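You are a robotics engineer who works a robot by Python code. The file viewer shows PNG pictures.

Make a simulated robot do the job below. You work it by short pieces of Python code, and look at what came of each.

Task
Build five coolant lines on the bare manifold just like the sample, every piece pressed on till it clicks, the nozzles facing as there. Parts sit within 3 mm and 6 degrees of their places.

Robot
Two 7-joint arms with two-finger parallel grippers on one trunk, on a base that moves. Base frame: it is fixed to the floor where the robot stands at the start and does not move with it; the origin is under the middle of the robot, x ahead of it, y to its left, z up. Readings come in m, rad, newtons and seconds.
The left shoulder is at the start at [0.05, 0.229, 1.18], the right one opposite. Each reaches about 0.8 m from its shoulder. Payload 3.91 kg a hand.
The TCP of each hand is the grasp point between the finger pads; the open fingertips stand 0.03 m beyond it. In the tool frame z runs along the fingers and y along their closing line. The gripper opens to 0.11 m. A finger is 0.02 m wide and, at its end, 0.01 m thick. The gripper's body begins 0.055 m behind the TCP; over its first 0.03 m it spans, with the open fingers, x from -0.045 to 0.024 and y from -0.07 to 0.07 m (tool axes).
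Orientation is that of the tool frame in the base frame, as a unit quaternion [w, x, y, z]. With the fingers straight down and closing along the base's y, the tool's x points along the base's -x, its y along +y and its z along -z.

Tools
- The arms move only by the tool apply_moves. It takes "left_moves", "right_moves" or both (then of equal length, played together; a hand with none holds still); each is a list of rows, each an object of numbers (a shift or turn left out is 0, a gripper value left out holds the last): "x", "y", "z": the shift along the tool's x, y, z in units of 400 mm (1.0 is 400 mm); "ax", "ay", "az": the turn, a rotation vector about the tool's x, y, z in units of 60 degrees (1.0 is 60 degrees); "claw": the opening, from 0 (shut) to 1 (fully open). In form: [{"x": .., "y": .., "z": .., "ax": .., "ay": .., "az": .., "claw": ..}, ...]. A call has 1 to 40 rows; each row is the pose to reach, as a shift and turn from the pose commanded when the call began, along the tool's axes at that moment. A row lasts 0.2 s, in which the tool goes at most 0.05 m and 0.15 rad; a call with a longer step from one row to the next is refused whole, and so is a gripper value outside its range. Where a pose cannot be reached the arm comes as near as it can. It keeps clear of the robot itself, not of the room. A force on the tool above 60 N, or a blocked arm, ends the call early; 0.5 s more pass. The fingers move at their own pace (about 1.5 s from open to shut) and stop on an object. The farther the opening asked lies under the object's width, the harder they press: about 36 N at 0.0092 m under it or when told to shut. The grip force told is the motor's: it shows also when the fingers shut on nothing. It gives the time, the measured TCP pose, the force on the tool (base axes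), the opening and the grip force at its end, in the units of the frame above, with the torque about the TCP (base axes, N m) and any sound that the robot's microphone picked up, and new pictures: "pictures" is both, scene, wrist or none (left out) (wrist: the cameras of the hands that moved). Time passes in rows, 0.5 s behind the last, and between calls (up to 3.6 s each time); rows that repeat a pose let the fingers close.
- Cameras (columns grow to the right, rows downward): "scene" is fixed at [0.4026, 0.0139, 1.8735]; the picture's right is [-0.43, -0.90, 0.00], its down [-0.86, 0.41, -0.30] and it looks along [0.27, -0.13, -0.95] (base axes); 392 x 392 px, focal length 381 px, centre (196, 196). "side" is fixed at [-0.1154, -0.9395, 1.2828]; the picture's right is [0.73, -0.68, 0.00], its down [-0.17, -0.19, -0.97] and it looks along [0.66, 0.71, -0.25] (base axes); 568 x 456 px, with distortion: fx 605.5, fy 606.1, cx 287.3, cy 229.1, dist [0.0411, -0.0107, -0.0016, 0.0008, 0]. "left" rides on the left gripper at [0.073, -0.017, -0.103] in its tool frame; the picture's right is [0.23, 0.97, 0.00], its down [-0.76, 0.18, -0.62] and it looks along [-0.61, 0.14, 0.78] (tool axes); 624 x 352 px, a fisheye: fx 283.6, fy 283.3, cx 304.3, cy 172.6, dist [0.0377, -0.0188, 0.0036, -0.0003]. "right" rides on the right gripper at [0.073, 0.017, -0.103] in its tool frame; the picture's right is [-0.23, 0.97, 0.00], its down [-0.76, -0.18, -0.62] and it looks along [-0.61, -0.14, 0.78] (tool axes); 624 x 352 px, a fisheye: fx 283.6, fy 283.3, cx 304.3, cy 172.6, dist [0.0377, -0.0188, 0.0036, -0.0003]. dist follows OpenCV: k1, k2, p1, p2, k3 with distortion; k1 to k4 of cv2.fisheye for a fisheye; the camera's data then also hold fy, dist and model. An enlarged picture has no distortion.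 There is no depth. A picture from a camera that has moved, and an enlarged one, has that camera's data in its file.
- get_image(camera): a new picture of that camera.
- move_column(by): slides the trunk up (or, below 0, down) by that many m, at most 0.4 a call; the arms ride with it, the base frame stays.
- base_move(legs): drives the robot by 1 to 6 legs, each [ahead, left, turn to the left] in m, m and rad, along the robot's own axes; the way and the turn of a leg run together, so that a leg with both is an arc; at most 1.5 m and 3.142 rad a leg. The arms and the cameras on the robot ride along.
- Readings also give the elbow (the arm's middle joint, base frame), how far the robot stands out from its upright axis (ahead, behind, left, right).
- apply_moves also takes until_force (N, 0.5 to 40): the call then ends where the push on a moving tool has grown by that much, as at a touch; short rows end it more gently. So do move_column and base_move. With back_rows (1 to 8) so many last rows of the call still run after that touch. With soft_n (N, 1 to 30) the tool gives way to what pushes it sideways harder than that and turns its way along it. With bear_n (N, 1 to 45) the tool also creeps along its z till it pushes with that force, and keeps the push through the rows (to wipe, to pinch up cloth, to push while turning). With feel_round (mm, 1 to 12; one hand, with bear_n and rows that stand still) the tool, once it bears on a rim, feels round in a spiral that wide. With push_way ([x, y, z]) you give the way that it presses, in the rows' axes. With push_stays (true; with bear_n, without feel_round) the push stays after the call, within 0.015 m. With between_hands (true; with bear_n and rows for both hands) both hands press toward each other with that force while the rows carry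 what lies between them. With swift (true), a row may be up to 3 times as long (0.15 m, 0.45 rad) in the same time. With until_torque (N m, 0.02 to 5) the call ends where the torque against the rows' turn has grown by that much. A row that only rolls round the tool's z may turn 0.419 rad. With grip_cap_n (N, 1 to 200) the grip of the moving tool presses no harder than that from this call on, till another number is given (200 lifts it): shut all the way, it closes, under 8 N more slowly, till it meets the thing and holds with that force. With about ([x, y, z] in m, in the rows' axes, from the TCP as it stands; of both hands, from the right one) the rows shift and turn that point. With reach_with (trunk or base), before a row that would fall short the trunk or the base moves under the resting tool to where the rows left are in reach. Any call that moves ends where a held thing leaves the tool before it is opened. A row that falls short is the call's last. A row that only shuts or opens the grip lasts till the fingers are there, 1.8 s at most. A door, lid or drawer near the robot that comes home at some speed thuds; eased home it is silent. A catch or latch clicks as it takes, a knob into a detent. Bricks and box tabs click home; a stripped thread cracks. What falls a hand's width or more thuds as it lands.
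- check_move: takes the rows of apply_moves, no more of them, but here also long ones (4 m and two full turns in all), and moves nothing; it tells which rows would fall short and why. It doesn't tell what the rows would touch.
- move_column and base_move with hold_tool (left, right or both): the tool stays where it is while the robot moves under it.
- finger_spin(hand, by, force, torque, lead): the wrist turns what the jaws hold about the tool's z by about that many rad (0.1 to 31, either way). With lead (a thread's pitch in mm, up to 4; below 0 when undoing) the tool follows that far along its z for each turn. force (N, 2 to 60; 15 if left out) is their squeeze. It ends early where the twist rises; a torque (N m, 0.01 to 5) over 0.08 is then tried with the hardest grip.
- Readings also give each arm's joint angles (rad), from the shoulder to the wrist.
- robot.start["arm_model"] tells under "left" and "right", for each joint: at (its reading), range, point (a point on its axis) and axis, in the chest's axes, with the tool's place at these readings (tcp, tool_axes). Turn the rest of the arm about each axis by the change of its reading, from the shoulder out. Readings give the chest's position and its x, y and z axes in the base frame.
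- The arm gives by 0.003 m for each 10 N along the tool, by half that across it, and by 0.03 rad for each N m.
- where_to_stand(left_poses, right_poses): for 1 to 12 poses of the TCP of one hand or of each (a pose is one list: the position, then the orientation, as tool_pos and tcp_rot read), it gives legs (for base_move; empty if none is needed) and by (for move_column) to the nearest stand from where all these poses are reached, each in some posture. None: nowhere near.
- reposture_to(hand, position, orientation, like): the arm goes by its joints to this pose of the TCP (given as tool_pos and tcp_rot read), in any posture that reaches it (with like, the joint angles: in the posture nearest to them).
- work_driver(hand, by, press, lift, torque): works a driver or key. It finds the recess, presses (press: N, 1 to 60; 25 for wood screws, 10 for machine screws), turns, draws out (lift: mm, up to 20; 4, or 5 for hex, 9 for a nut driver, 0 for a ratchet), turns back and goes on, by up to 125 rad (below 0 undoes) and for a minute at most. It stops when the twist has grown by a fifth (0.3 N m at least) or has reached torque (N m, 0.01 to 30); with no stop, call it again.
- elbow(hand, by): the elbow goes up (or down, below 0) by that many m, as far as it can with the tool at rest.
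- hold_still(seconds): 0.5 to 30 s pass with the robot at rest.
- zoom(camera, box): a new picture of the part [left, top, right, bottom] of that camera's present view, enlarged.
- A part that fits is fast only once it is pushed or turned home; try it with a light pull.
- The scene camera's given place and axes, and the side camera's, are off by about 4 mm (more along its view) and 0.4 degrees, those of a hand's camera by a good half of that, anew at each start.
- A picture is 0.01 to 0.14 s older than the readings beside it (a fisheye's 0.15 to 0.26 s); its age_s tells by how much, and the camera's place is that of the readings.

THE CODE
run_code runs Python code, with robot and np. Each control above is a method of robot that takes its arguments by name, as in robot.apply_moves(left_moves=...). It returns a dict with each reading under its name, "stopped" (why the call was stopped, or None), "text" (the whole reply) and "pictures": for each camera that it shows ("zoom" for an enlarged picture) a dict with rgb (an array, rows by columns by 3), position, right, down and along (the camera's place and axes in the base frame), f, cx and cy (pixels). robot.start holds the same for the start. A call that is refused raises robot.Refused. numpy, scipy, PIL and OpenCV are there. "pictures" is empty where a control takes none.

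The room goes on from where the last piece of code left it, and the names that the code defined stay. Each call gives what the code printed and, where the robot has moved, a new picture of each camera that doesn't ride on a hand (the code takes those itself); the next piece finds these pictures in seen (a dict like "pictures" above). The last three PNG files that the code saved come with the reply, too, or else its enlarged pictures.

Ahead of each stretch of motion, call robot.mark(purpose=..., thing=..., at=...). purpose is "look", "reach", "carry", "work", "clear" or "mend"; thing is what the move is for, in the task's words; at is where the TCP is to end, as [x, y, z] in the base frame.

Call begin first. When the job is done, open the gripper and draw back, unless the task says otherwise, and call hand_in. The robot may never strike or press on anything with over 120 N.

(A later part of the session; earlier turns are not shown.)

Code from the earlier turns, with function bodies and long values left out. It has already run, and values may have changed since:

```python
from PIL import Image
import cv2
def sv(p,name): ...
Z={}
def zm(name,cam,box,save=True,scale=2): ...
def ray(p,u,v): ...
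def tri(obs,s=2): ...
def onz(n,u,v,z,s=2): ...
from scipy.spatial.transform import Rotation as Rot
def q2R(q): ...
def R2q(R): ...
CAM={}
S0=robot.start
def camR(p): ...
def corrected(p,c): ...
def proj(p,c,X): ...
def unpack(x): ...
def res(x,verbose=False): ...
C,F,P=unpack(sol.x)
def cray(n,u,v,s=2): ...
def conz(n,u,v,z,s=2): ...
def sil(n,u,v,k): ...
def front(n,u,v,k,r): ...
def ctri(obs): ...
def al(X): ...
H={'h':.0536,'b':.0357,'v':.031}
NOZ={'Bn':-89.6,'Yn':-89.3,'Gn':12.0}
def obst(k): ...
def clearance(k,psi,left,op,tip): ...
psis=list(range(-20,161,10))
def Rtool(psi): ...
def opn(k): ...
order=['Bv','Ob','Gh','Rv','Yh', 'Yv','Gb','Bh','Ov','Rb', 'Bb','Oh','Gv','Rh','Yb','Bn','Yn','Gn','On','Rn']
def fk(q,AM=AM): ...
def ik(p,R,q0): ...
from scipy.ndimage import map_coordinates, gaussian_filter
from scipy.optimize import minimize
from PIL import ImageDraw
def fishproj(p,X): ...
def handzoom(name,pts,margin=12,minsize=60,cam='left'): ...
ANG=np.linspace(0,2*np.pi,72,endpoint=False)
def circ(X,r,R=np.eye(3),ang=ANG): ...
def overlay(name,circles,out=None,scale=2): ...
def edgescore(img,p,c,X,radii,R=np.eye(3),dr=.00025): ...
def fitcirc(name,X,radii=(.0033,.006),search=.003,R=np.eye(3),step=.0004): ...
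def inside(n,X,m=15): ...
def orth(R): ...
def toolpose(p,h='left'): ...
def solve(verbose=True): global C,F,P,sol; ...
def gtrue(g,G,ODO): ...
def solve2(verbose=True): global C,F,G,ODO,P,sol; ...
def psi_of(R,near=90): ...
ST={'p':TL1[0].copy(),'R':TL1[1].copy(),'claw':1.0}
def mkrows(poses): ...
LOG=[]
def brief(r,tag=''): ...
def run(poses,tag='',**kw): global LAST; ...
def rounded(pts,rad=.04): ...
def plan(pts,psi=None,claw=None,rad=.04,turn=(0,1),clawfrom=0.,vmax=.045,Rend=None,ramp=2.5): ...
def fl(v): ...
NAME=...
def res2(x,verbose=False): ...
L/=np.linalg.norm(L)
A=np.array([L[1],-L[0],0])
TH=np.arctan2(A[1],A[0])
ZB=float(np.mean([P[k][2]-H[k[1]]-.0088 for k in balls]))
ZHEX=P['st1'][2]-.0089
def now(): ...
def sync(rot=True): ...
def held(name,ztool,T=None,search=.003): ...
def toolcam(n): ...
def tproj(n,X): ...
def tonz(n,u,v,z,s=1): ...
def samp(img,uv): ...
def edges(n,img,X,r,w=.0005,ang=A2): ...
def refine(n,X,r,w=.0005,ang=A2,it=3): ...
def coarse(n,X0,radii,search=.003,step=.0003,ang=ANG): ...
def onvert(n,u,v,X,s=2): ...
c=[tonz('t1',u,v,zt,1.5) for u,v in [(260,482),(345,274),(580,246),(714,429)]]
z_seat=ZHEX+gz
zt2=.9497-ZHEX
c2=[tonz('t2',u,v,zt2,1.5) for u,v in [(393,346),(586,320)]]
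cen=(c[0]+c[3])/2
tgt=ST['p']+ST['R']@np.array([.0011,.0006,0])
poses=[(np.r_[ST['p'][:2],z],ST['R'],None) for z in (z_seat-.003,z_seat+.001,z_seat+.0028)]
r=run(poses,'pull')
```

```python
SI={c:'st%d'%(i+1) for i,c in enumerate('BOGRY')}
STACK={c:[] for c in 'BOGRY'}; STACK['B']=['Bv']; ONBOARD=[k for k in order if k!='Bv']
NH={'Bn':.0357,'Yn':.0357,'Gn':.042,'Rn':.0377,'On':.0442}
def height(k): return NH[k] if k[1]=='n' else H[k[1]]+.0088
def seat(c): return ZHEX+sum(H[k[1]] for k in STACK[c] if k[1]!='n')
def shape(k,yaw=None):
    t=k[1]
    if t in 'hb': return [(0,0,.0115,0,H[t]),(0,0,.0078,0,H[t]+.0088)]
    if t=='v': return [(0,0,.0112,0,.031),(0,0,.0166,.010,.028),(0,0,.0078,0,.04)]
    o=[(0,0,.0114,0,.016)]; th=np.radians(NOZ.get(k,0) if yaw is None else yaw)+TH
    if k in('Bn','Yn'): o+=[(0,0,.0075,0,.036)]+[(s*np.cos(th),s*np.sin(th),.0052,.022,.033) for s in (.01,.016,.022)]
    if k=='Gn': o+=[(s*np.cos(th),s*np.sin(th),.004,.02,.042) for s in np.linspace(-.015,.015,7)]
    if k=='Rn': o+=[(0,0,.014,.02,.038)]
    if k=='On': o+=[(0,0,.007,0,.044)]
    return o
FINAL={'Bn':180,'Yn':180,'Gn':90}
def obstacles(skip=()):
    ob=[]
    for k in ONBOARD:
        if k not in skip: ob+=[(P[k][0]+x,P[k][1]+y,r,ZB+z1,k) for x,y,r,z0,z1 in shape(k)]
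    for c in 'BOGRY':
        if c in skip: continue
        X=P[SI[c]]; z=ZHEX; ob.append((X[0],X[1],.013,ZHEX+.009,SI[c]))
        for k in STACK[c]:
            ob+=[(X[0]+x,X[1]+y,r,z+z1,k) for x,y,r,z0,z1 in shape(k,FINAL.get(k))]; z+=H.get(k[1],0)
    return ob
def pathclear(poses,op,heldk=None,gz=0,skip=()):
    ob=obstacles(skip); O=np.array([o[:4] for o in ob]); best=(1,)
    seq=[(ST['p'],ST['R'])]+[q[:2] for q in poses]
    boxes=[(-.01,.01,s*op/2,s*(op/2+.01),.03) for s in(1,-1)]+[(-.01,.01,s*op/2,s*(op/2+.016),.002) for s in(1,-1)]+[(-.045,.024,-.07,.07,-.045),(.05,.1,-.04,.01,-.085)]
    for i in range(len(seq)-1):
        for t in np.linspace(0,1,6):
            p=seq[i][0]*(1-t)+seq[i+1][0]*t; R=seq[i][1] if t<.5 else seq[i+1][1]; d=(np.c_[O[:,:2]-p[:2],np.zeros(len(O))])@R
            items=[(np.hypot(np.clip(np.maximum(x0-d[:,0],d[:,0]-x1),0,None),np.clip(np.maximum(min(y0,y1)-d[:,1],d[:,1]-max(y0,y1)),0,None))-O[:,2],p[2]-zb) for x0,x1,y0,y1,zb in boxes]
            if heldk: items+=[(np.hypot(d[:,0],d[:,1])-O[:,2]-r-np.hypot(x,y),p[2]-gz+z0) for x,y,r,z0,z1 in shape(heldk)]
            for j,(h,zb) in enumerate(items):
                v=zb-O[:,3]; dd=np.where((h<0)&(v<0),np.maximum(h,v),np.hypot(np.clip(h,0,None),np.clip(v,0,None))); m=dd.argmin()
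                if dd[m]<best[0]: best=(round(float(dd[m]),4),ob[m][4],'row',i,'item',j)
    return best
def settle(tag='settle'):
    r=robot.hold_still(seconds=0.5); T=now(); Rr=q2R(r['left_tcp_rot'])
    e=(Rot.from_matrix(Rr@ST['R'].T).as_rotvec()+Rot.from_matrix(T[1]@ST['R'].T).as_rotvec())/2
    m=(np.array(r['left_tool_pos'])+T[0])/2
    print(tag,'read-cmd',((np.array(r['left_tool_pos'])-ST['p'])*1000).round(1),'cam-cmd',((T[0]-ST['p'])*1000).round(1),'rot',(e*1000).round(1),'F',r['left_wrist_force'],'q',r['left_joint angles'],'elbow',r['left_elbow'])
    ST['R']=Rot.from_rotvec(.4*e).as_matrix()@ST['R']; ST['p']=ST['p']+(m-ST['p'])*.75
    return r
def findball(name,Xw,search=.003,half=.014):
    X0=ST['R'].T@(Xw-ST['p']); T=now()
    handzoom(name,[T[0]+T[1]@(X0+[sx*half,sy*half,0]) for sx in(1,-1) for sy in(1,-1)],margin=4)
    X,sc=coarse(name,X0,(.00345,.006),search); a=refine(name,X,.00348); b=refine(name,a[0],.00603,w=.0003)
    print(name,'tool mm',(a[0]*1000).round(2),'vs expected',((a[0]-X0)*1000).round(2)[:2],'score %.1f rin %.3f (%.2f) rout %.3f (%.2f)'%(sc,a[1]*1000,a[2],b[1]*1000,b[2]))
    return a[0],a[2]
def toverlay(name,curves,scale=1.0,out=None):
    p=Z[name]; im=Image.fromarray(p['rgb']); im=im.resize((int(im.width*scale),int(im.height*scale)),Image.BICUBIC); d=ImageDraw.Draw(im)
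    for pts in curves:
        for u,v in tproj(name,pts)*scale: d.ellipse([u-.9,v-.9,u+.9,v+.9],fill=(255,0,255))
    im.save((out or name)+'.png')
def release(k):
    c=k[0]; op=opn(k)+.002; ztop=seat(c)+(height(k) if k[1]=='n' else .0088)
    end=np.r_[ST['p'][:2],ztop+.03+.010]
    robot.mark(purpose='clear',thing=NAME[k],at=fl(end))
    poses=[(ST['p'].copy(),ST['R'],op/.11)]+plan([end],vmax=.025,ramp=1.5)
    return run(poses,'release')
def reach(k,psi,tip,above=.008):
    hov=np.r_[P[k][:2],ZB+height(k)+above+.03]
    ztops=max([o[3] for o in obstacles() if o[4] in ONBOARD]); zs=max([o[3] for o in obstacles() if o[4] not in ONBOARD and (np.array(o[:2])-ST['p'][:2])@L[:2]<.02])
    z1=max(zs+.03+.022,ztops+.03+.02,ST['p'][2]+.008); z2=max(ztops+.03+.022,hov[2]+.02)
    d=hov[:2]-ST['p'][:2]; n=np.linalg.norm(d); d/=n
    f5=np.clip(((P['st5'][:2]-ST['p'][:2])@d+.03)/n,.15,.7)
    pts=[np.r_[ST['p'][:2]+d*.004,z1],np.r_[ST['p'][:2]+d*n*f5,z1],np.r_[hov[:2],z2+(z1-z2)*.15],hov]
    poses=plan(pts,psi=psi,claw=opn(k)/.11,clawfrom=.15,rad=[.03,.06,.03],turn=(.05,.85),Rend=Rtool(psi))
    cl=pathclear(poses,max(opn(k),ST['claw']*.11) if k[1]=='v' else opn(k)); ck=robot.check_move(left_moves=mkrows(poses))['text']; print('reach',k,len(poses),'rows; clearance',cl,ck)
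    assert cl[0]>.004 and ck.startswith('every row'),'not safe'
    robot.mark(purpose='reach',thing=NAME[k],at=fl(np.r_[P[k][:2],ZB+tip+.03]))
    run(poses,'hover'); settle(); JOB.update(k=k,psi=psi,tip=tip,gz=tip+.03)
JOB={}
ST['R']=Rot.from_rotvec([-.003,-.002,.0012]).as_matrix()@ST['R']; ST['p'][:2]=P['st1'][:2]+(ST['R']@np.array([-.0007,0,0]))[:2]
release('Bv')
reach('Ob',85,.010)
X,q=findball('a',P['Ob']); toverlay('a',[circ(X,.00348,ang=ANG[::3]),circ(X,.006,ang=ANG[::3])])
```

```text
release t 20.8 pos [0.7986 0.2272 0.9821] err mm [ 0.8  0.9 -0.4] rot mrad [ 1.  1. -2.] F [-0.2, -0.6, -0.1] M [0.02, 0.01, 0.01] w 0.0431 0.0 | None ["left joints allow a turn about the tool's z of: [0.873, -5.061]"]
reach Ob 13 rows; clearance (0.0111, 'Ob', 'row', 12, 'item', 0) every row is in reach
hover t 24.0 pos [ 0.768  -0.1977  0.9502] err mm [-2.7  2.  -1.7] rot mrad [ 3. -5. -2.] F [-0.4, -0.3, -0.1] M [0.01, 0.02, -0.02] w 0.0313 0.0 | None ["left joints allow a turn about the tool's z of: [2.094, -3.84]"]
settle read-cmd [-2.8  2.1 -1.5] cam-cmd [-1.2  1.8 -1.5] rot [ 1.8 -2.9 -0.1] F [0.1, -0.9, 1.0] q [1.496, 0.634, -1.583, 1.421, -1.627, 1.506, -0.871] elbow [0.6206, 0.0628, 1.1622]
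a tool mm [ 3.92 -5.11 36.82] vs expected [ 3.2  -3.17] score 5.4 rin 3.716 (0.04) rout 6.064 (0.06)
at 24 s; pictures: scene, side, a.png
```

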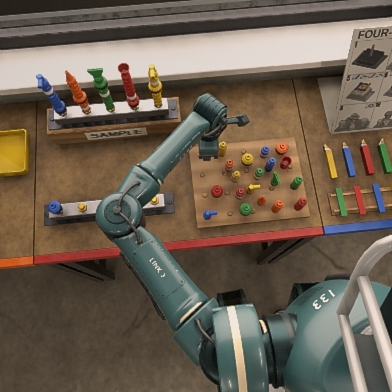

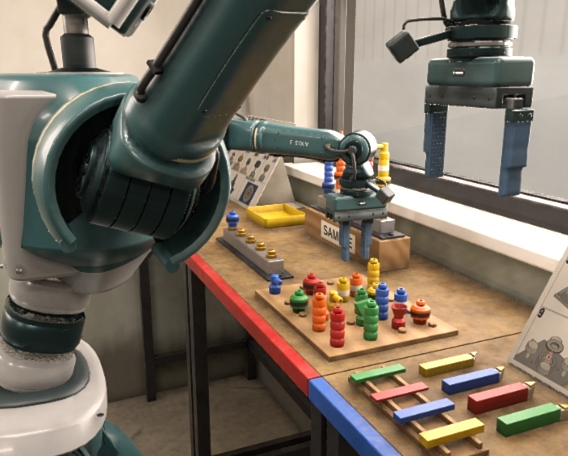

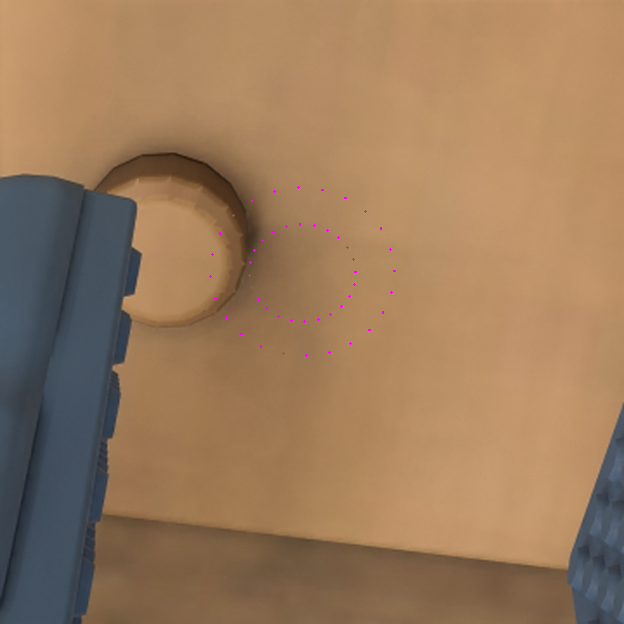

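```python
pl=robot.get_image(camera='left')['pictures']['left']; Image.fromarray(pl['rgb']).resize((1248,704),Image.BICUBIC).save('left.png')
zm('x1','scene',[185,125,320,240]); CAM['x1']='scene'
zm('x2','side',[300,235,420,331],scale=2); CAM['x2']='side'
for t,x in LOG[-2:]: print(t,[l for l in x.split('\n') if 'heard' in l or 'stop' in l])
```

```text
x1 2.90 times; it has an f, cx and cy of its own (392, 392, 3) 1105.4 31.9 235.2
x2 4.73 times; it has an f, cx and cy of its own (453, 568, 3) 2861.7 -58.8 -27.9
release []
hover []
at 24 s; pictures: left.png, x1.png, x2.png
```

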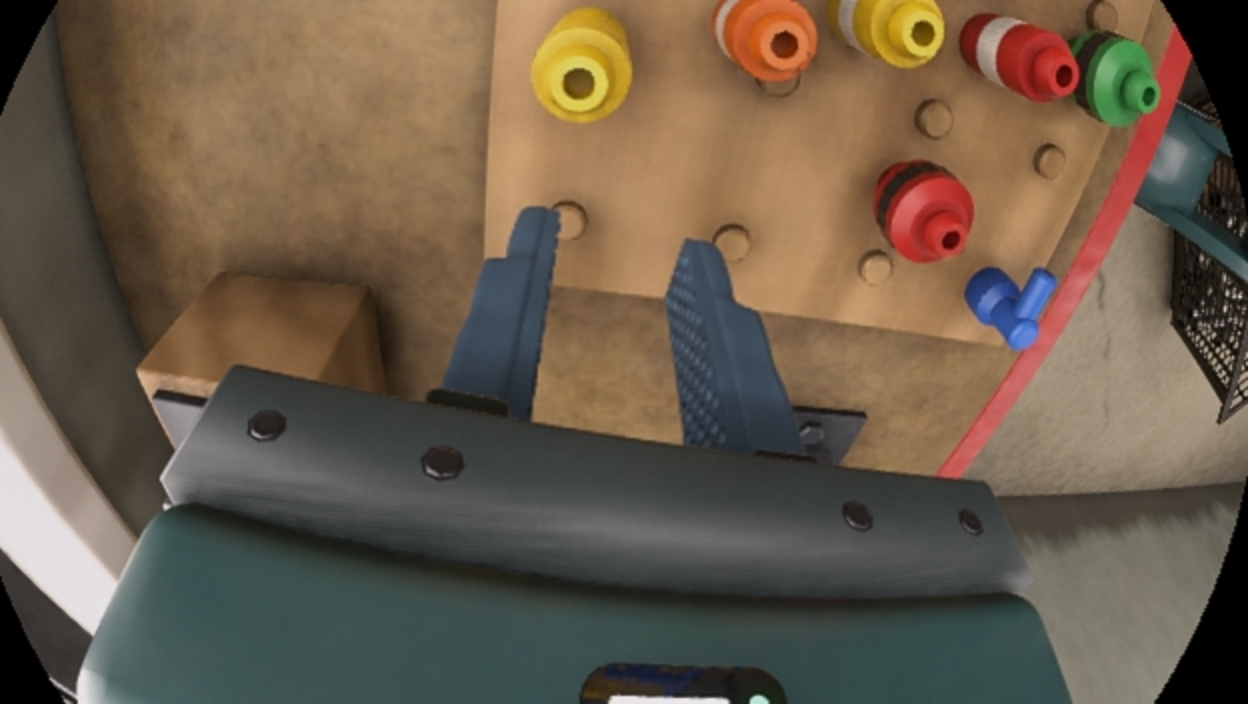

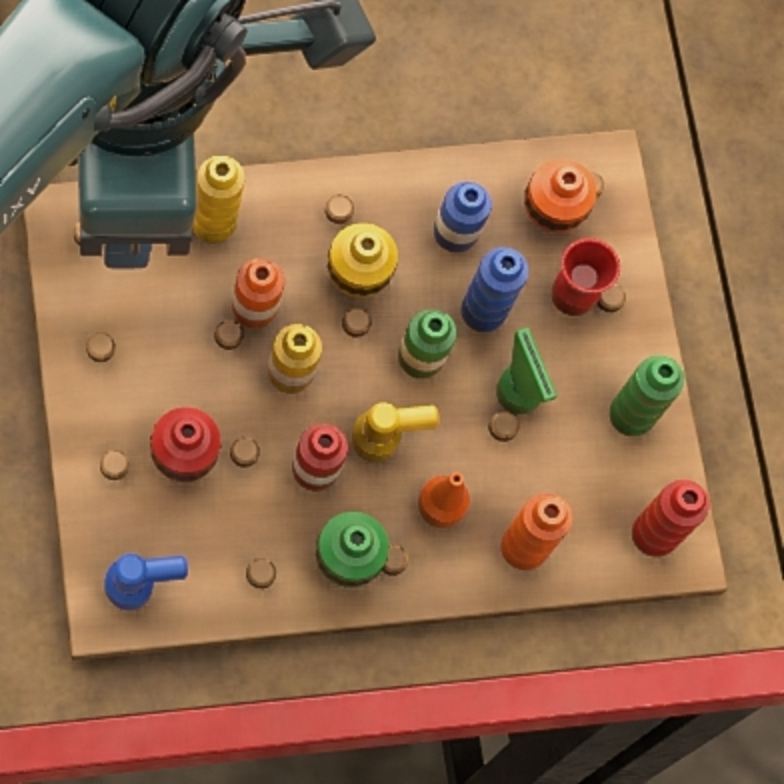

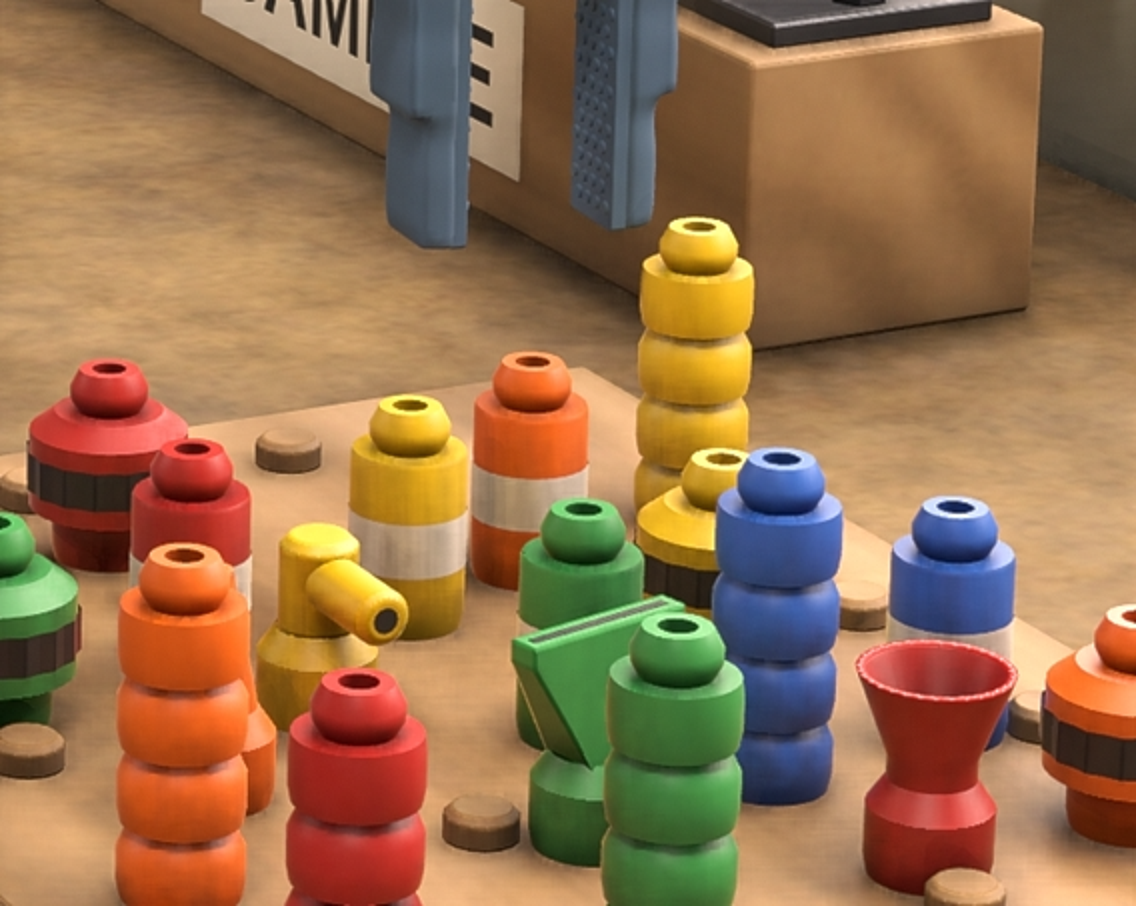

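```python
Pn=ctri([('x1',262,272),('x2',533,361)]); print(Pn,al(Pn),al(P['Ob']))
Pn[2]=P['Ob'][2]; P['Ob']=Pn
def survey(ks=None):
    boxes={'b1':[192,135,258,201],'b2':[246,135,312,201],'b3':[196,168,262,234],'b4':[248,162,314,228]}; out={}
    for b,box in boxes.items():
        Z['sv'+b]=robot.zoom(camera='scene',box=box)['pictures']['zoom']; CAM['sv'+b]='scene'
    for k in (ks or ONBOARD):
        b=max(boxes,key=lambda b:(lambda uv:min(uv.min(),392-uv.max()))(proj(Z[b],C['scene'],P[k])))
        n='sv'+b
        if k[1]!='n':
            X,sc=fitcirc(n,P[k],search=.0012,radii=(.00345,.006),step=.0006); out[k]=(round(float(np.linalg.norm(X-P[k])*1000),1),round(float(sc)))
        else:
            u,v=proj(Z[b],C['scene'],P[k]-[0,0,.01]).astype(int); f=lambda im:cv2.cvtColor(im,cv2.COLOR_RGB2LAB)[...,1:].astype(np.float32)
            w=22; a=f(Z[b]['rgb'])[max(v-w,0):v+w,max(u-w,0):u+w]; m=cv2.matchTemplate(f(Z[n]['rgb']),a,cv2.TM_CCOEFF_NORMED); _,mx,_,loc=cv2.minMaxLoc(m)
            out[k]=(round(float(np.hypot(loc[0]-max(u-w,0),loc[1]-max(v-w,0))*.44),1),round(mx,2))
    print('survey (shift mm, score):',out); return out
survey()
X,q=findball('a',P['Ob']); toverlay('a',[circ(X,.00348,ang=ANG[::3]),circ(X,.006,ang=ANG[::3])])
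print(ST['p']+ST['R']@X-P['Ob'])
print(' '.join('%3d'%p for p in psis)); print(' '.join('%3d'%round(clearance('Ob',p,ONBOARD,.031,.010)[0]*1000) for p in psis))
```

```text
[ 0.719  -0.2446  0.9141] [0.7594 0.0099 0.9141] [0.7932 0.0695 0.9139]
survey (shift mm, score): {'Ob': (0.4, 20), 'Gh': (0.0, 20), 'Rv': (0.1, 19), 'Yh': (0.1, 21), 'Yv': (0.1, 22), 'Gb': (0.1, 21), 'Bh': (0.0, 21), 'Ov': (0.1, 21), 'Rb': (0.1, 19), 'Bb': (0.1, 21), 'Oh': (0.1, 21), 'Gv': (0.1, 20), 'Rh': (0.0, 19), 'Yb': (0.1, 21), 'Bn': (0.0, 0.99), 'Yn': (0.0, 0.88), 'Gn': (0.0, 0.99), 'On': (0.0, 0.98), 'Rn': (0.0, 0.99)}
a tool mm [63.84 26.63 36.72] vs expected [0.76 0.19] score 20.5 rin 3.497 (0.97) rout 6.006 (0.95)
[-0.0005 -0.0006 -0.    ]
-20 -10   0  10  20  30  40  50  60  70  80  90 100 110 120 130 140 150 160
  7  10  10  12  11  10  10  11   8   3   0  -2  -2  -1  -2  -3   0   3   7
at 24 s; pictures: a.png
```

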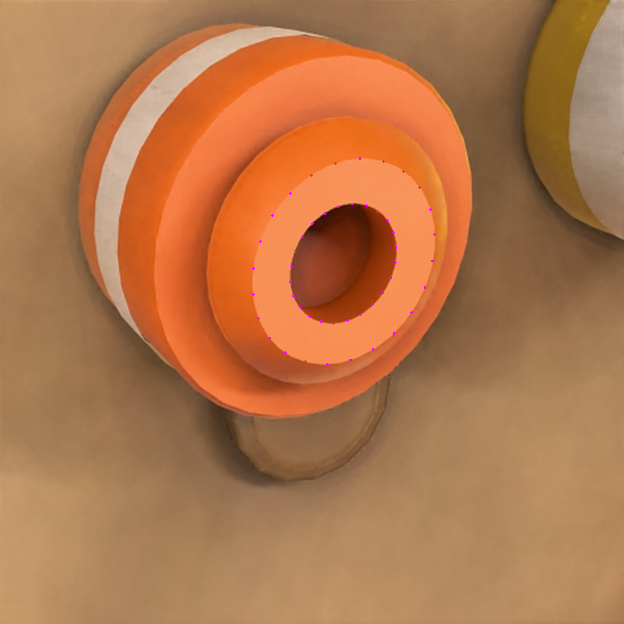

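```python
X,sc=fitcirc('svb1',P['Ob'],search=.0012,radii=(.00345,.006)); P['Ob']=X
k='Ob'; hov=np.r_[P[k][:2],ZB+height(k)+.008+.03]
poses=plan([(ST['p']+hov)/2+[0,0,.028]-A*.01,hov],psi=45,rad=.04,Rend=Rtool(45),vmax=.03)
print(len(poses),pathclear(poses,.031))
assert pathclear(poses,.031)[0]>.005
robot.mark(purpose='reach',thing=NAME[k],at=fl(np.r_[P[k][:2],ZB+.04]))
run(poses,'hover'); settle(); JOB.update(k=k,psi=45)
X,q=findball('a',P['Ob']); toverlay('a',[circ(X,.00348,ang=ANG[::3]),circ(X,.006,ang=ANG[::3])])
```

```text
8 (0.0056, 'Yh', 'row', 3, 'item', 1)
hover t 26.4 pos [ 0.7179 -0.246   0.9502] err mm [-0.8 -1.4 -1.7] rot mrad [ 2. -2. -1.] F [-0.1, 0.3, 0.6] M [-0.02, -0.01, 0.01] w 0.0313 0.1 | None ["left joints allow a turn about the tool's z of: [1.571, -4.363]"]
settle read-cmd [-1.1 -1.4 -1.7] cam-cmd [-0.1  0.3 -1.9] rot [ 3.9 -3.7  3.6] F [-0.2, -0.2, 0.8] q [1.494, 0.557, -1.588, 1.543, -1.639, 1.513, -1.367] elbow [0.627, 0.0413, 1.1602]
a tool mm [-0.82  0.35 36.6 ] vs expected [-0.3   0.18] score 20.5 rin 3.495 (0.96) rout 6.011 (0.76)
at 27 s; pictures: scene, side, a.png
```

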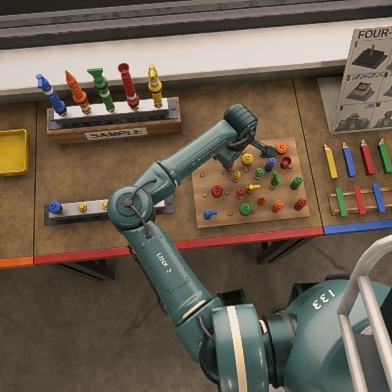

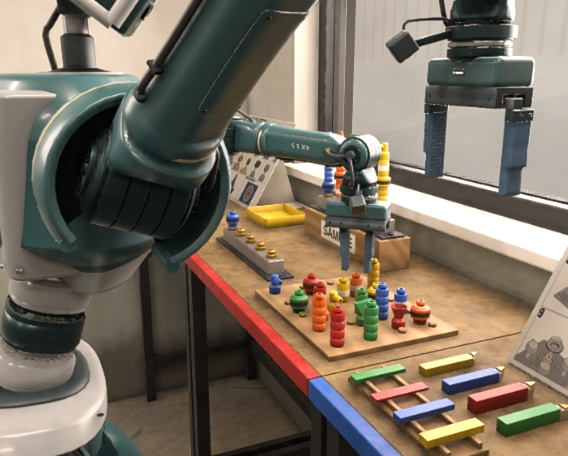

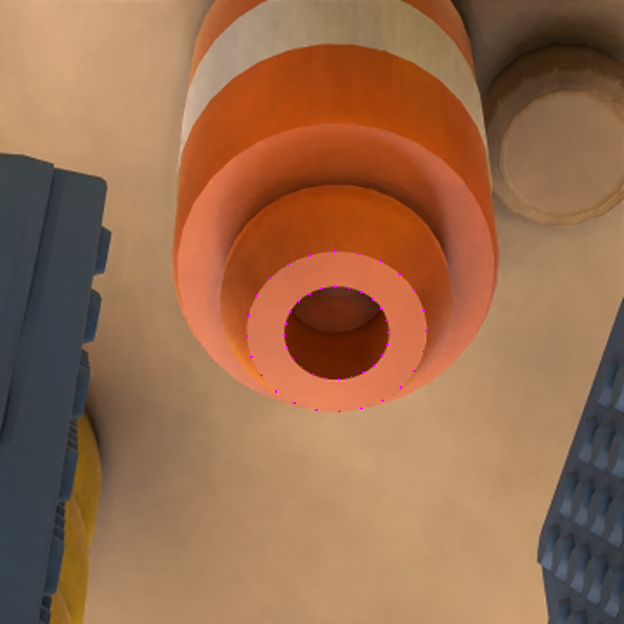

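```python
def grasp(X):
    k=JOB['k']; ST['p'][:2]=(P[k]-ST['R']@X)[:2]; g=np.r_[P[k][:2],ZB+JOB['gz']]
    poses=plan([np.r_[g[:2],ST['p'][2]-.007],g],rad=.005,Rend=Rtool(JOB['psi']),turn=(0,.4),vmax=.018,ramp=2)
    cl=pathclear(poses,opn(k)); print('descent clearance',cl); assert cl[0]>.0012
    poses+=[(poses[-1][0],poses[-1][1],None),(poses[-1][0],poses[-1][1],0.0)]
    r=run(poses,'grasp'); T=now(); z=(r['left_tool_pos'][2]+T[0][2]+2*g[2])/4; JOB['gz']=z-ZB; ST['p'][2]=z
    print('gz',round(JOB['gz'],4),'cam-cmd',((T[0]-g)*1000).round(1)); ONBOARD.remove(k); JOB['w']=r['left_grip_width']
    lo,hi={'v':(.028,.034),'n':(.018,.028)}.get(k[1],(.018,.024)); assert lo<r['left_grip_width']<hi,'odd width'
    return r
def inhand(name='h'):
    k=JOB['k']; X,q=findball(name,ST['p']+ST['R']@np.array([0,0,JOB['gz']-height(k)]),search=.002); JOB['held']=X; return X
def carry(psi,above=.006):
    k=JOB['k']; c=k[0]; gz=JOB['gz']; S=P[SI[c]]; hv=np.r_[S[:2],seat(c)+.0089+gz+above]; p0=ST['p']
    ob=obstacles(); ztops=max([o[3] for o in ob if o[4] in ONBOARD]+[ZB+.01]); zs=max([o[3] for o in ob if o[4] not in ONBOARD and (np.array(o[:2])-S[:2])@L[:2]<.02])
    z1=ztops+gz+.03; z2=max(zs+gz+.026,hv[2]+.026); z1=max(z1,z1+(z2-z1)*.6)
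    d=hv[:2]-p0[:2]; n=np.linalg.norm(d); d/=n; f5=np.clip(((P['st5'][:2]-p0[:2])@d-.06)/n,.25,.8)
    zm_=max(z1,z2)
    poses=plan([np.r_[p0[:2],z1],np.r_[p0[:2]+d*n*f5,zm_],np.r_[hv[:2],z2],hv],psi=psi,rad=[.03,.06,.024],turn=(.18,.85),Rend=Rtool(psi))
    cl=pathclear(poses[:-2],JOB['w']+.002,k,gz); ck=robot.check_move(left_moves=mkrows(poses))['text']; print('carry',k,len(poses),'rows; clearance',cl,ck)
    assert cl[0]>.003 and ck.startswith('every row'),'not safe'
    robot.mark(purpose='carry',thing=NAME[k],at=fl(np.r_[S[:2],seat(c)+gz]))
    run(poses,'carry'); settle(); JOB['psi']=psi
def hexfit(name,Xw,search=.003,vis=None):
    # hexagon nut outline (gold on grey) in the tool frame; Xw: world point on the stud axis at the nut's top
    X0=ST['R'].T@(Xw-ST['p']); T=now()
    handzoom(name,[T[0]+T[1]@(X0+[sx*.016,sy*.016,0]) for sx in(1,-1) for sy in(1,-1)],margin=4)
    im=Z[name]['rgb'].astype(float); g=gaussian_filter((im[...,0]-im[...,2])/(im[...,0]+im[...,2]+20),.8)
    dirs=np.array([ST['R'].T@(np.cos(a)*A+np.sin(a)*L) for a in np.arange(6)*np.pi/3]); dirs[:,2]=0
    def outline(X,r):
        V=np.vstack([X+dirs*r,X+dirs*r+[0,0,.0063]]); uv=tproj(name,V); return uv[hull],V[hull]
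    from scipy.spatial import ConvexHull
    hull=ConvexHull(tproj(name,np.vstack([X0+dirs*.013,X0+dirs*.013+[0,0,.0063]]))).vertices
    def pts(X,r):
        uv,_=outline(X,r); a,b=uv,np.roll(uv,-1,0); ln=np.linalg.norm(b-a,axis=1); keep=ln>40
        t=np.linspace(.15,.85,12)[None,:,None]; Pp=a[keep][:,None]*(1-t)+b[keep][:,None]*t; d=(b-a)[keep]/ln[keep][:,None]; nrm=np.c_[d[:,1],-d[:,0]]
        nrm*=np.sign(((Pp[:,0]-uv.mean(0))*nrm).sum(1))[:,None]; return Pp.reshape(-1,2),np.repeat(nrm,12,0)
    def sc(d,w):
        Pp,N=pts(X0+[d[0]/1000,d[1]/1000,0],d[2]/1000); f=lambda q:map_coordinates(g,[q[:,1]-.5,q[:,0]-.5],order=1,mode='nearest')
        return -np.clip(f(Pp-N*w)-f(Pp+N*w),0,None).mean()
    gr=np.arange(-search*1000,search*1000+.01,.3); b=min((sc((i,j,13),4),i,j) for i in gr for j in gr); x=np.array([b[1],b[2],13.])
    for w in (3,1.2): s=minimize(sc,x,args=(w,),method='Nelder-Mead',options=dict(xatol=.003,fatol=1e-6,initial_simplex=x+np.vstack([np.zeros(3),np.eye(3)*.15]))); x=s.x
    X=X0+[x[0]/1000,x[1]/1000,0]; print(name,'hex tool mm',(X*1000).round(2),'vs expected',x[:2].round(2),'r',x[2].round(2),'score',round(-s.fun,3))
    V=outline(X,x[2]/1000)[1]; toverlay(name,[np.vstack([V*(1-t)+np.roll(V,-1,0)*t for t in np.linspace(0,1,6)])])
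    return X,X-X0
grasp(X); inhand()
carry(85); inhand()
Xn,dn=hexfit('n',np.r_[P['st3'][:2],ZHEX])
Xt=ST['R'].T@(np.r_[P['st2'][:2],ZHEX]-ST['p'])+dn; print('target in tool',Xt*1000)
handzoom('t',[P['st2']+[sx*.02,sy*.02,0] for sx in(1,-1) for sy in(1,-1)],margin=4)
dirs=np.array([ST['R'].T@(np.cos(a)*A+np.sin(a)*L) for a in np.arange(6)*np.pi/3]); toverlay('t',[Xt+dirs*.0128,circ(Xt,.0076,ang=ANG[::3])])
```

```text
descent clearance (0.004, 'Ob', 'row', 3, 'item', 0)
grasp t 28.6 pos [ 0.7204 -0.2447  0.9104] err mm [ 1.7 -0.1  1. ] rot mrad [ 0.  8. -5.] F [0.2, -0.2, -0.8] M [0.02, 0.0, 0.01] w 0.0212 36.2 | None ["left joints allow a turn about the tool's z of: [1.571, -4.363]"]
gz 0.0403 cam-cmd [3.  0.3 0.1]
h tool mm [ 0.96  0.35 -4.21] vs expected [0.96 0.35] score 18.7 rin 3.521 (0.91) rout 6.055 (0.79)
carry Ob 14 rows; clearance (0.0125, 'Yb', 'row', 1, 'item', 0) every row is in reach
carry t 31.9 pos [0.778  0.1651 0.9579] err mm [ 2.1 -0.5  0. ] rot mrad [-0.  4. -2.] F [-0.3, -0.1, -0.6] M [-0.01, -0.02, -0.02] w 0.0211 36.2 | None ["left joints allow a turn about the tool's z of: [1.222, -4.538]"]
settle read-cmd [ 2.2 -0.9  0.1] cam-cmd [ 1.8 -0.7  0.3] rot [ 0.5  5.3 -3. ] F [-0.4, 0.3, -0.9] q [1.443, 1.389, -1.518, 1.41, -1.58, 1.499, -1.642] elbow [0.4941, 0.2524, 1.1719]
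h tool mm [ 0.9   0.15 -4.21] vs expected [0.9  0.15] score 16.2 rin 3.524 (0.91) rout 6.057 (0.67)
n hex tool mm [63.51 -3.89 55.4 ] vs expected [-0.19  0.3 ] r 13.0 score 0.218
target in tool [-0.1412  1.7935 55.3695]
at 32 s; pictures: scene, side, n.png, t.png
```

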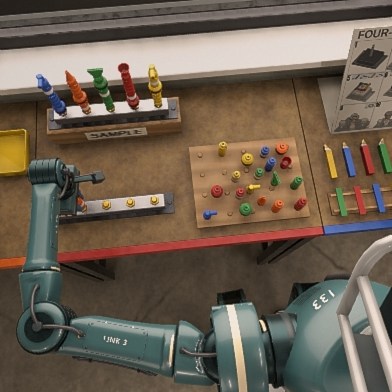

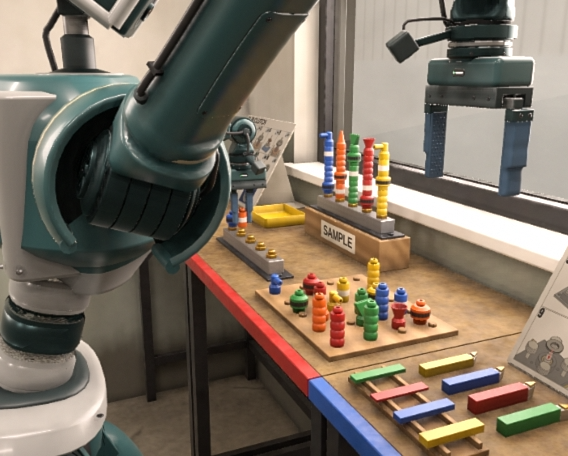

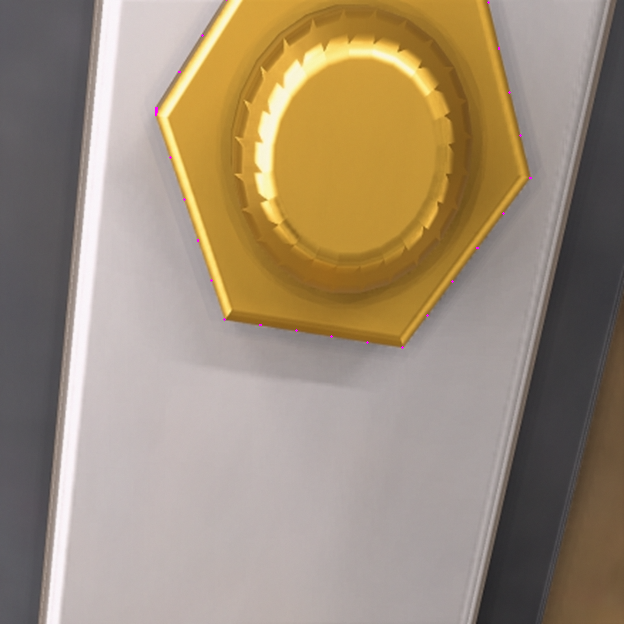

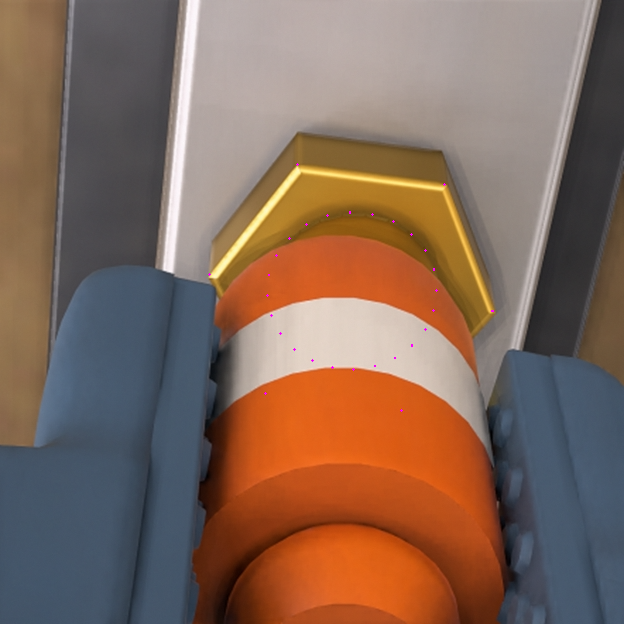

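```python
def heard(r): return [l for l in r['text'].split('\n') if l.startswith('heard')]
def seton(Xt,Xh,uf=9,short=.001):
    k=JOB['k']; c=k[0]; zs=seat(c)+JOB['gz']; JOB['zs']=zs; d=ST['R']@np.r_[(Xt-Xh)[:2],0]; xy=(ST['p']+d)[:2]; z0=ST['p'][2]; print('shift mm',((Xt-Xh)[:2]*1000).round(2))
    robot.mark(purpose='work',thing=NAME[k],at=fl(np.r_[P[SI[c]][:2],zs]))
    n=int(np.ceil((z0-zs-short)/.0022)); zz=np.linspace(z0,zs+short,n+1)[1:]
    poses=[(np.r_[xy,z],ST['R'],None) for z in zz]
    r=run(poses,'set on',until_force=uf)
    if r['stopped']: ST['p'][2]=(r['left_tool_pos'][2]+now()[0][2])/2
    print('above seat mm',round((r['left_tool_pos'][2]-zs)*1000,1),round((now()[0][2]-zs)*1000,1)); return r
def press(over=.009,uf=26):
    zs=JOB['zs']; z0=ST['p'][2]; n=int(np.ceil((z0-zs+over)/.0022)); poses=[(np.r_[ST['p'][:2],z],ST['R'],None) for z in np.linspace(z0,zs-over,n+1)[1:]]
    r=run(poses,'press',until_force=uf)
    if r['stopped']: ST['p'][2]=(r['left_tool_pos'][2]+now()[0][2])/2
    print('above seat mm',round((r['left_tool_pos'][2]-zs)*1000,1),round((now()[0][2]-zs)*1000,1)); return r
def pull(up=.003):
    zs=JOB['zs']; z0=ST['p'][2]; poses=[(np.r_[ST['p'][:2],z],ST['R'],None) for z in (z0+(zs+up-z0)*np.array([.45,.82,1]))]
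    r=run(poses,'pull'); print('above seat mm',round((r['left_tool_pos'][2]-zs)*1000,1),round((now()[0][2]-zs)*1000,1)); return r
def sideview(c,z=None,name='v',size=80,scale=1.5):
    X=np.r_[P[SI[c]][:2],z or seat(c)+.01]; u,v=proj(S0['pictures']['side'],C['side'],X); return zm(name,'side',[int(u-size*.62),int(v-size/2),int(u+size*.62),int(v+size/2)],scale=1)
r=seton(Xt,JOB['held']-[.0002,0,0])
sideview('O');
```

```text
shift mm [-0.84  1.65]
set on t 34.1 pos [0.7772 0.1661 0.9447] err mm [ 0.9 -0.3  0.7] rot mrad [-3.  6. -3.] F [-2.8, -2.4, 1.6] M [-0.05, 0.1, 0.01] w 0.0211 36.2 | None ["left joints allow a turn about the tool's z of: [1.222, -4.538]"]
above seat mm 1.7 -0.2
v 5.67 times; it has an f, cx and cy of its own (453, 568, 3) 3430.6 549.1 232.6
at 34 s; pictures: scene, side, v.png
```

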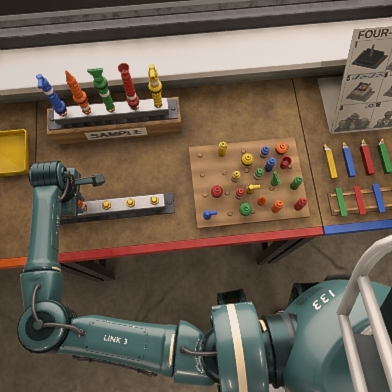

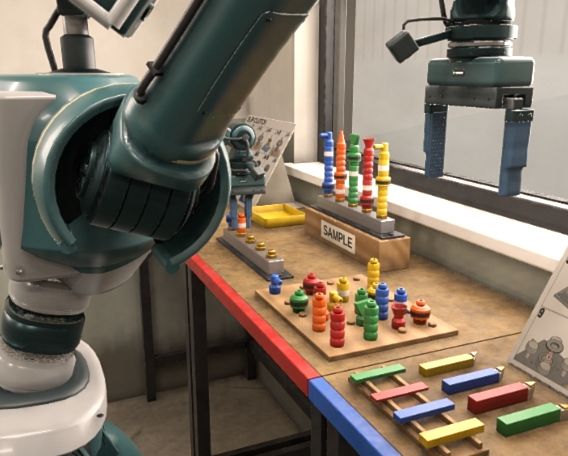

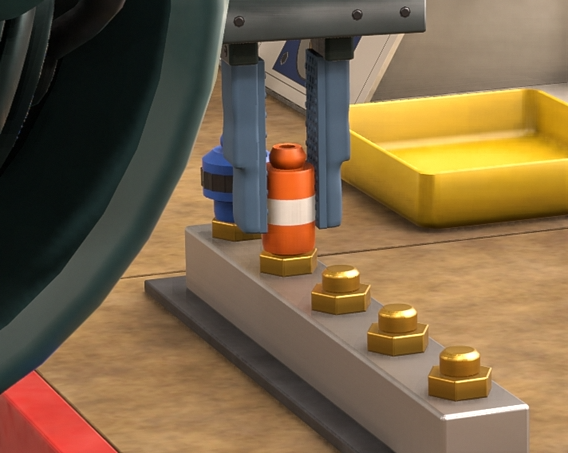

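```python
def ease(r,gain=.00012):
    Fxy=np.array(r['left_wrist_force'][:2]); 
    if np.linalg.norm(Fxy)>1.5: ST['pe']=np.clip(Fxy*gain,-.001,.001)
    else: ST['pe']=np.zeros(2)
def press(over=.009,uf=26):
    zs=JOB['zs']; z0=ST['p'][2]; n=int(np.ceil((z0-zs+over)/.0022)); xy=ST['p'][:2]+ST.pop('pe',0)
    poses=[(np.r_[xy,z],ST['R'],None) for z in np.linspace(z0,zs-over,n+1)[1:]]
    r=run(poses,'press',until_force=uf)
    if r['stopped']: ST['p'][2]=(r['left_tool_pos'][2]+now()[0][2])/2
    print('above seat mm',round((r['left_tool_pos'][2]-zs)*1000,1),round((now()[0][2]-zs)*1000,1)); return r
ease(r); r=press()
if heard(r): r=pull()
sideview('O');
```

```text
press t 35.3 pos [0.7755 0.1655 0.9438] err mm [-0.4 -0.6  9.8] rot mrad [-6. -1. -5.] F [-3.3, 0.7, 19.7] M [-0.04, 0.23, -0.09] w 0.0211 36.1 | None ["left joints allow a turn about the tool's z of: [1.222, -4.538]", 'heard: snap']
above seat mm 0.8 0.1
pull t 36.1 pos [0.7755 0.1655 0.9438] err mm [-0.4 -0.6 -2.2] rot mrad [-4.  0. -8.] F [0.3, 0.2, -4.2] M [-0.16, -0.06, -0.13] w 0.0211 36.0 | None ["left joints allow a turn about the tool's z of: [1.222, -4.538]"]
above seat mm 0.8 0.1
v 5.67 times; it has an f, cx and cy of its own (453, 568, 3) 3430.6 549.1 232.6
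at 36 s; pictures: scene, side, v.png
```

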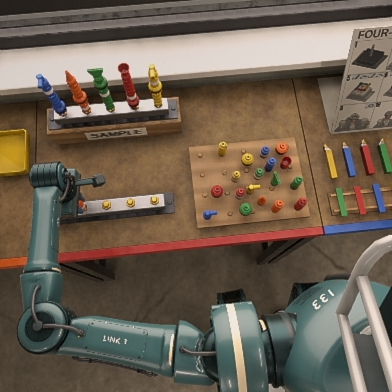

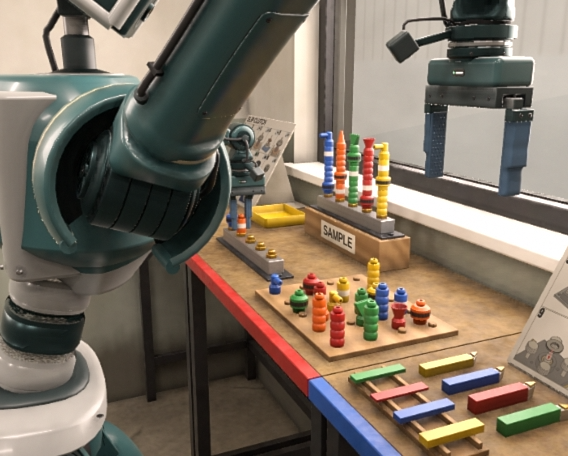

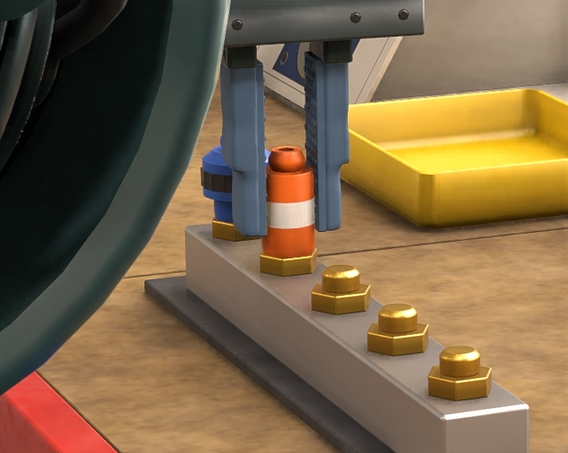

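```python
def finish():
    k=JOB['k']; STACK[k[0]].append(k); release(k)
def okboard():
    s=survey(); bad={k:v for k,v in s.items() if v[0]>.8 or (v[1]<16 if k[1]!='n' else v[1]<.8)}; print('changed or hidden:',bad); return bad
def look_pick():
    k=JOB['k']; X,q=findball('a',P[k],half=.03); X,q=findball('a2',P[k]); toverlay('a',[circ(X,.00348,ang=ANG[::3]),circ(X,.006,ang=ANG[::3])]); return X
import io,contextlib
def quiet(f,*a,**k):
    with contextlib.redirect_stdout(io.StringIO()): return f(*a,**k)
def okboard():
    s=quiet(survey); bad={k:v for k,v in s.items() if v[0]>.8 or (v[1]<16 if k[1]!='n' else v[1]<.8)}; print('changed or hidden:',bad); return bad
finish()
bad=okboard(); assert 'Gh' not in bad
reach('Gh',55,.014); X=look_pick()
```

```text
release t 37.4 pos [0.7792 0.1662 0.9866] err mm [ 3.3  0.1 -0.6] rot mrad [-4.  0. -8.] F [0.1, 0.9, 1.1] M [-0.01, -0.01, 0.01] w 0.0332 0.1 | None ["left joints allow a turn about the tool's z of: [1.222, -4.538]"]
changed or hidden: {}
reach Gh 16 rows; clearance (0.0111, 'Gh', 'row', 15, 'item', 0) every row is in reach
hover t 41.1 pos [ 0.5894 -0.3843  0.9712] err mm [-2.1 -1.   1.4] rot mrad [-1.  2. -3.] F [0.1, -0.7, -0.2] M [-0.01, 0.01, 0.02] w 0.0309 0.0 | None ["left joints allow a turn about the tool's z of: [2.094, -3.84]"]
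settle read-cmd [-1.6 -0.8  1.1] cam-cmd [-1.1 -0.8  0.6] rot [-0.6  2.4 -1.8] F [0.0, 0.4, 0.0] q [1.536, 0.155, -1.587, 1.553, -1.602, 1.545, -0.785] elbow [0.6213, -0.0841, 1.1686]
a tool mm [-0.84 -0.77 38.47] vs expected [ 0.34 -0.63] score 18.3 rin 3.465 (0.93) rout 6.002 (0.58)
a2 tool mm [-0.81 -0.8  38.47] vs expected [ 0.37 -0.66] score 18.6 rin 3.475 (0.95) rout 6.001 (0.59)
at 42 s; pictures: scene, side, a.png
```

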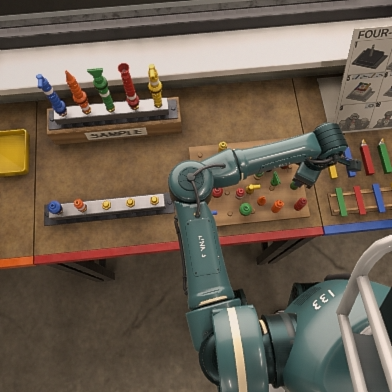

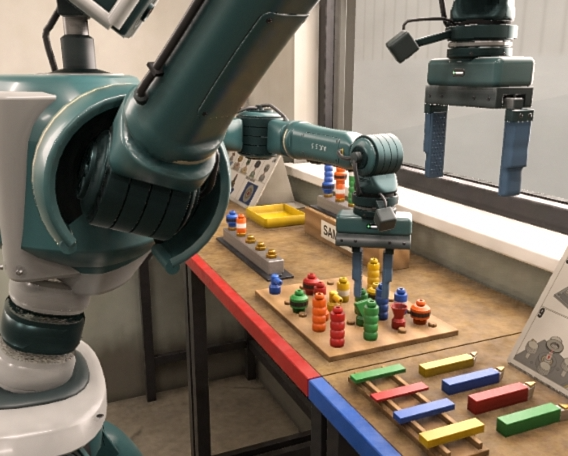

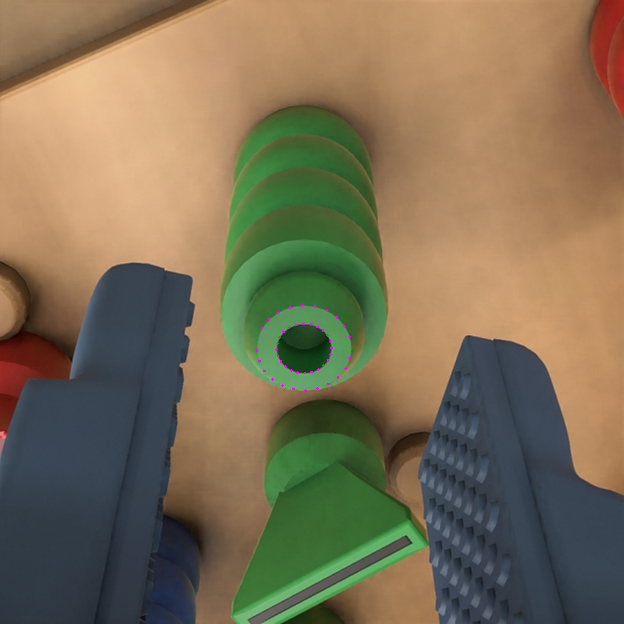

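```python
def show_target(Xt,stud):
    c=JOB['k'][0]; T=now(); handzoom('t',[T[0]+T[1]@(Xt+[sx*.02,sy*.02,-.008]) for sx in(1,-1) for sy in(1,-1)],margin=4)
    dirs=np.array([ST['R'].T@(np.cos(a)*A+np.sin(a)*L) for a in np.arange(6)*np.pi/3])
    hb=np.r_[JOB['held'][:2],JOB['gz']]
    toverlay('t',[Xt+dirs*.0128 if stud else circ(Xt,.0113,ang=ANG[::2]),circ(Xt,.0076,ang=ANG[::3]) if stud else np.zeros((0,3)),circ(hb,.0106,ang=np.linspace(-1,1,9))])
def look_place(nb):
    c=JOB['k'][0]; inhand()
    if STACK[nb]:
        Xw=np.r_[P[SI[nb]][:2],seat(nb)+.0088]; Xn,q=findball('n',Xw); dn=Xn-ST['R'].T@(Xw-ST['p']); toverlay('n',[circ(Xn,.00348,ang=ANG[::3]),circ(Xn,.006,ang=ANG[::3])],scale=.6)
    else: Xn,dn=hexfit('n',np.r_[P[SI[nb]][:2],ZHEX])
    Xt=ST['R'].T@(np.r_[P[SI[c]][:2],seat(c)]-ST['p'])+dn; print('target in tool',Xt*1000); show_target(Xt,not STACK[c]); return Xt
grasp(X); inhand(); carry(55); Xt=look_place('R')
```

```text
descent clearance (0.004, 'Gh', 'row', 2, 'item', 0)
grasp t 43.6 pos [ 0.5904 -0.3829  0.9128] err mm [-1.1  0.4 -0.6] rot mrad [-1.  2. -3.] F [0.2, 1.1, 0.5] M [0.04, -0.01, 0.01] w 0.0212 35.2 | None ["left joints allow a turn about the tool's z of: [2.094, -3.84]"]
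gz 0.0437 cam-cmd [ 0.1  1.2 -0.7]
h tool mm [ -0.5   -0.53 -18.71] vs expected [-0.5  -0.53] score 11.9 rin 3.492 (0.84) rout 6.011 (0.52)
carry Gh 17 rows; clearance (0.0211, 'Rh', 'row', 0, 'item', 2) every row is in reach
carry t 47.5 pos [0.7552 0.1054 0.9611] err mm [ 0.6  0.1 -0.2] rot mrad [-1.  2. -3.] F [0.6, -0.1, 0.3] M [0.02, 0.01, 0.03] w 0.0211 35.9 | None ["left joints allow a turn about the tool's z of: [1.047, -4.887]"]
settle read-cmd [ 0.3 -0.4 -0.4] cam-cmd [ 1.4 -0.3 -1.3] rot [ 0.2  2.4 -2.1] F [0.9, 0.0, 0.1] q [1.431, 1.381, -1.506, 1.613, -1.597, 1.501, -1.953] elbow [0.4932, 0.248, 1.1705]
h tool mm [ -0.52  -0.01 -18.71] vs expected [-0.52 -0.01] score 14.4 rin 3.491 (0.94) rout 6.003 (0.67)
n hex tool mm [ 53.06 -35.83  57.99] vs expected [0.19 0.49] r 13.05 score 0.197
target in tool [ 0.5231  1.0419 57.9752]
at 48 s; pictures: scene, side, n.png, t.png
```

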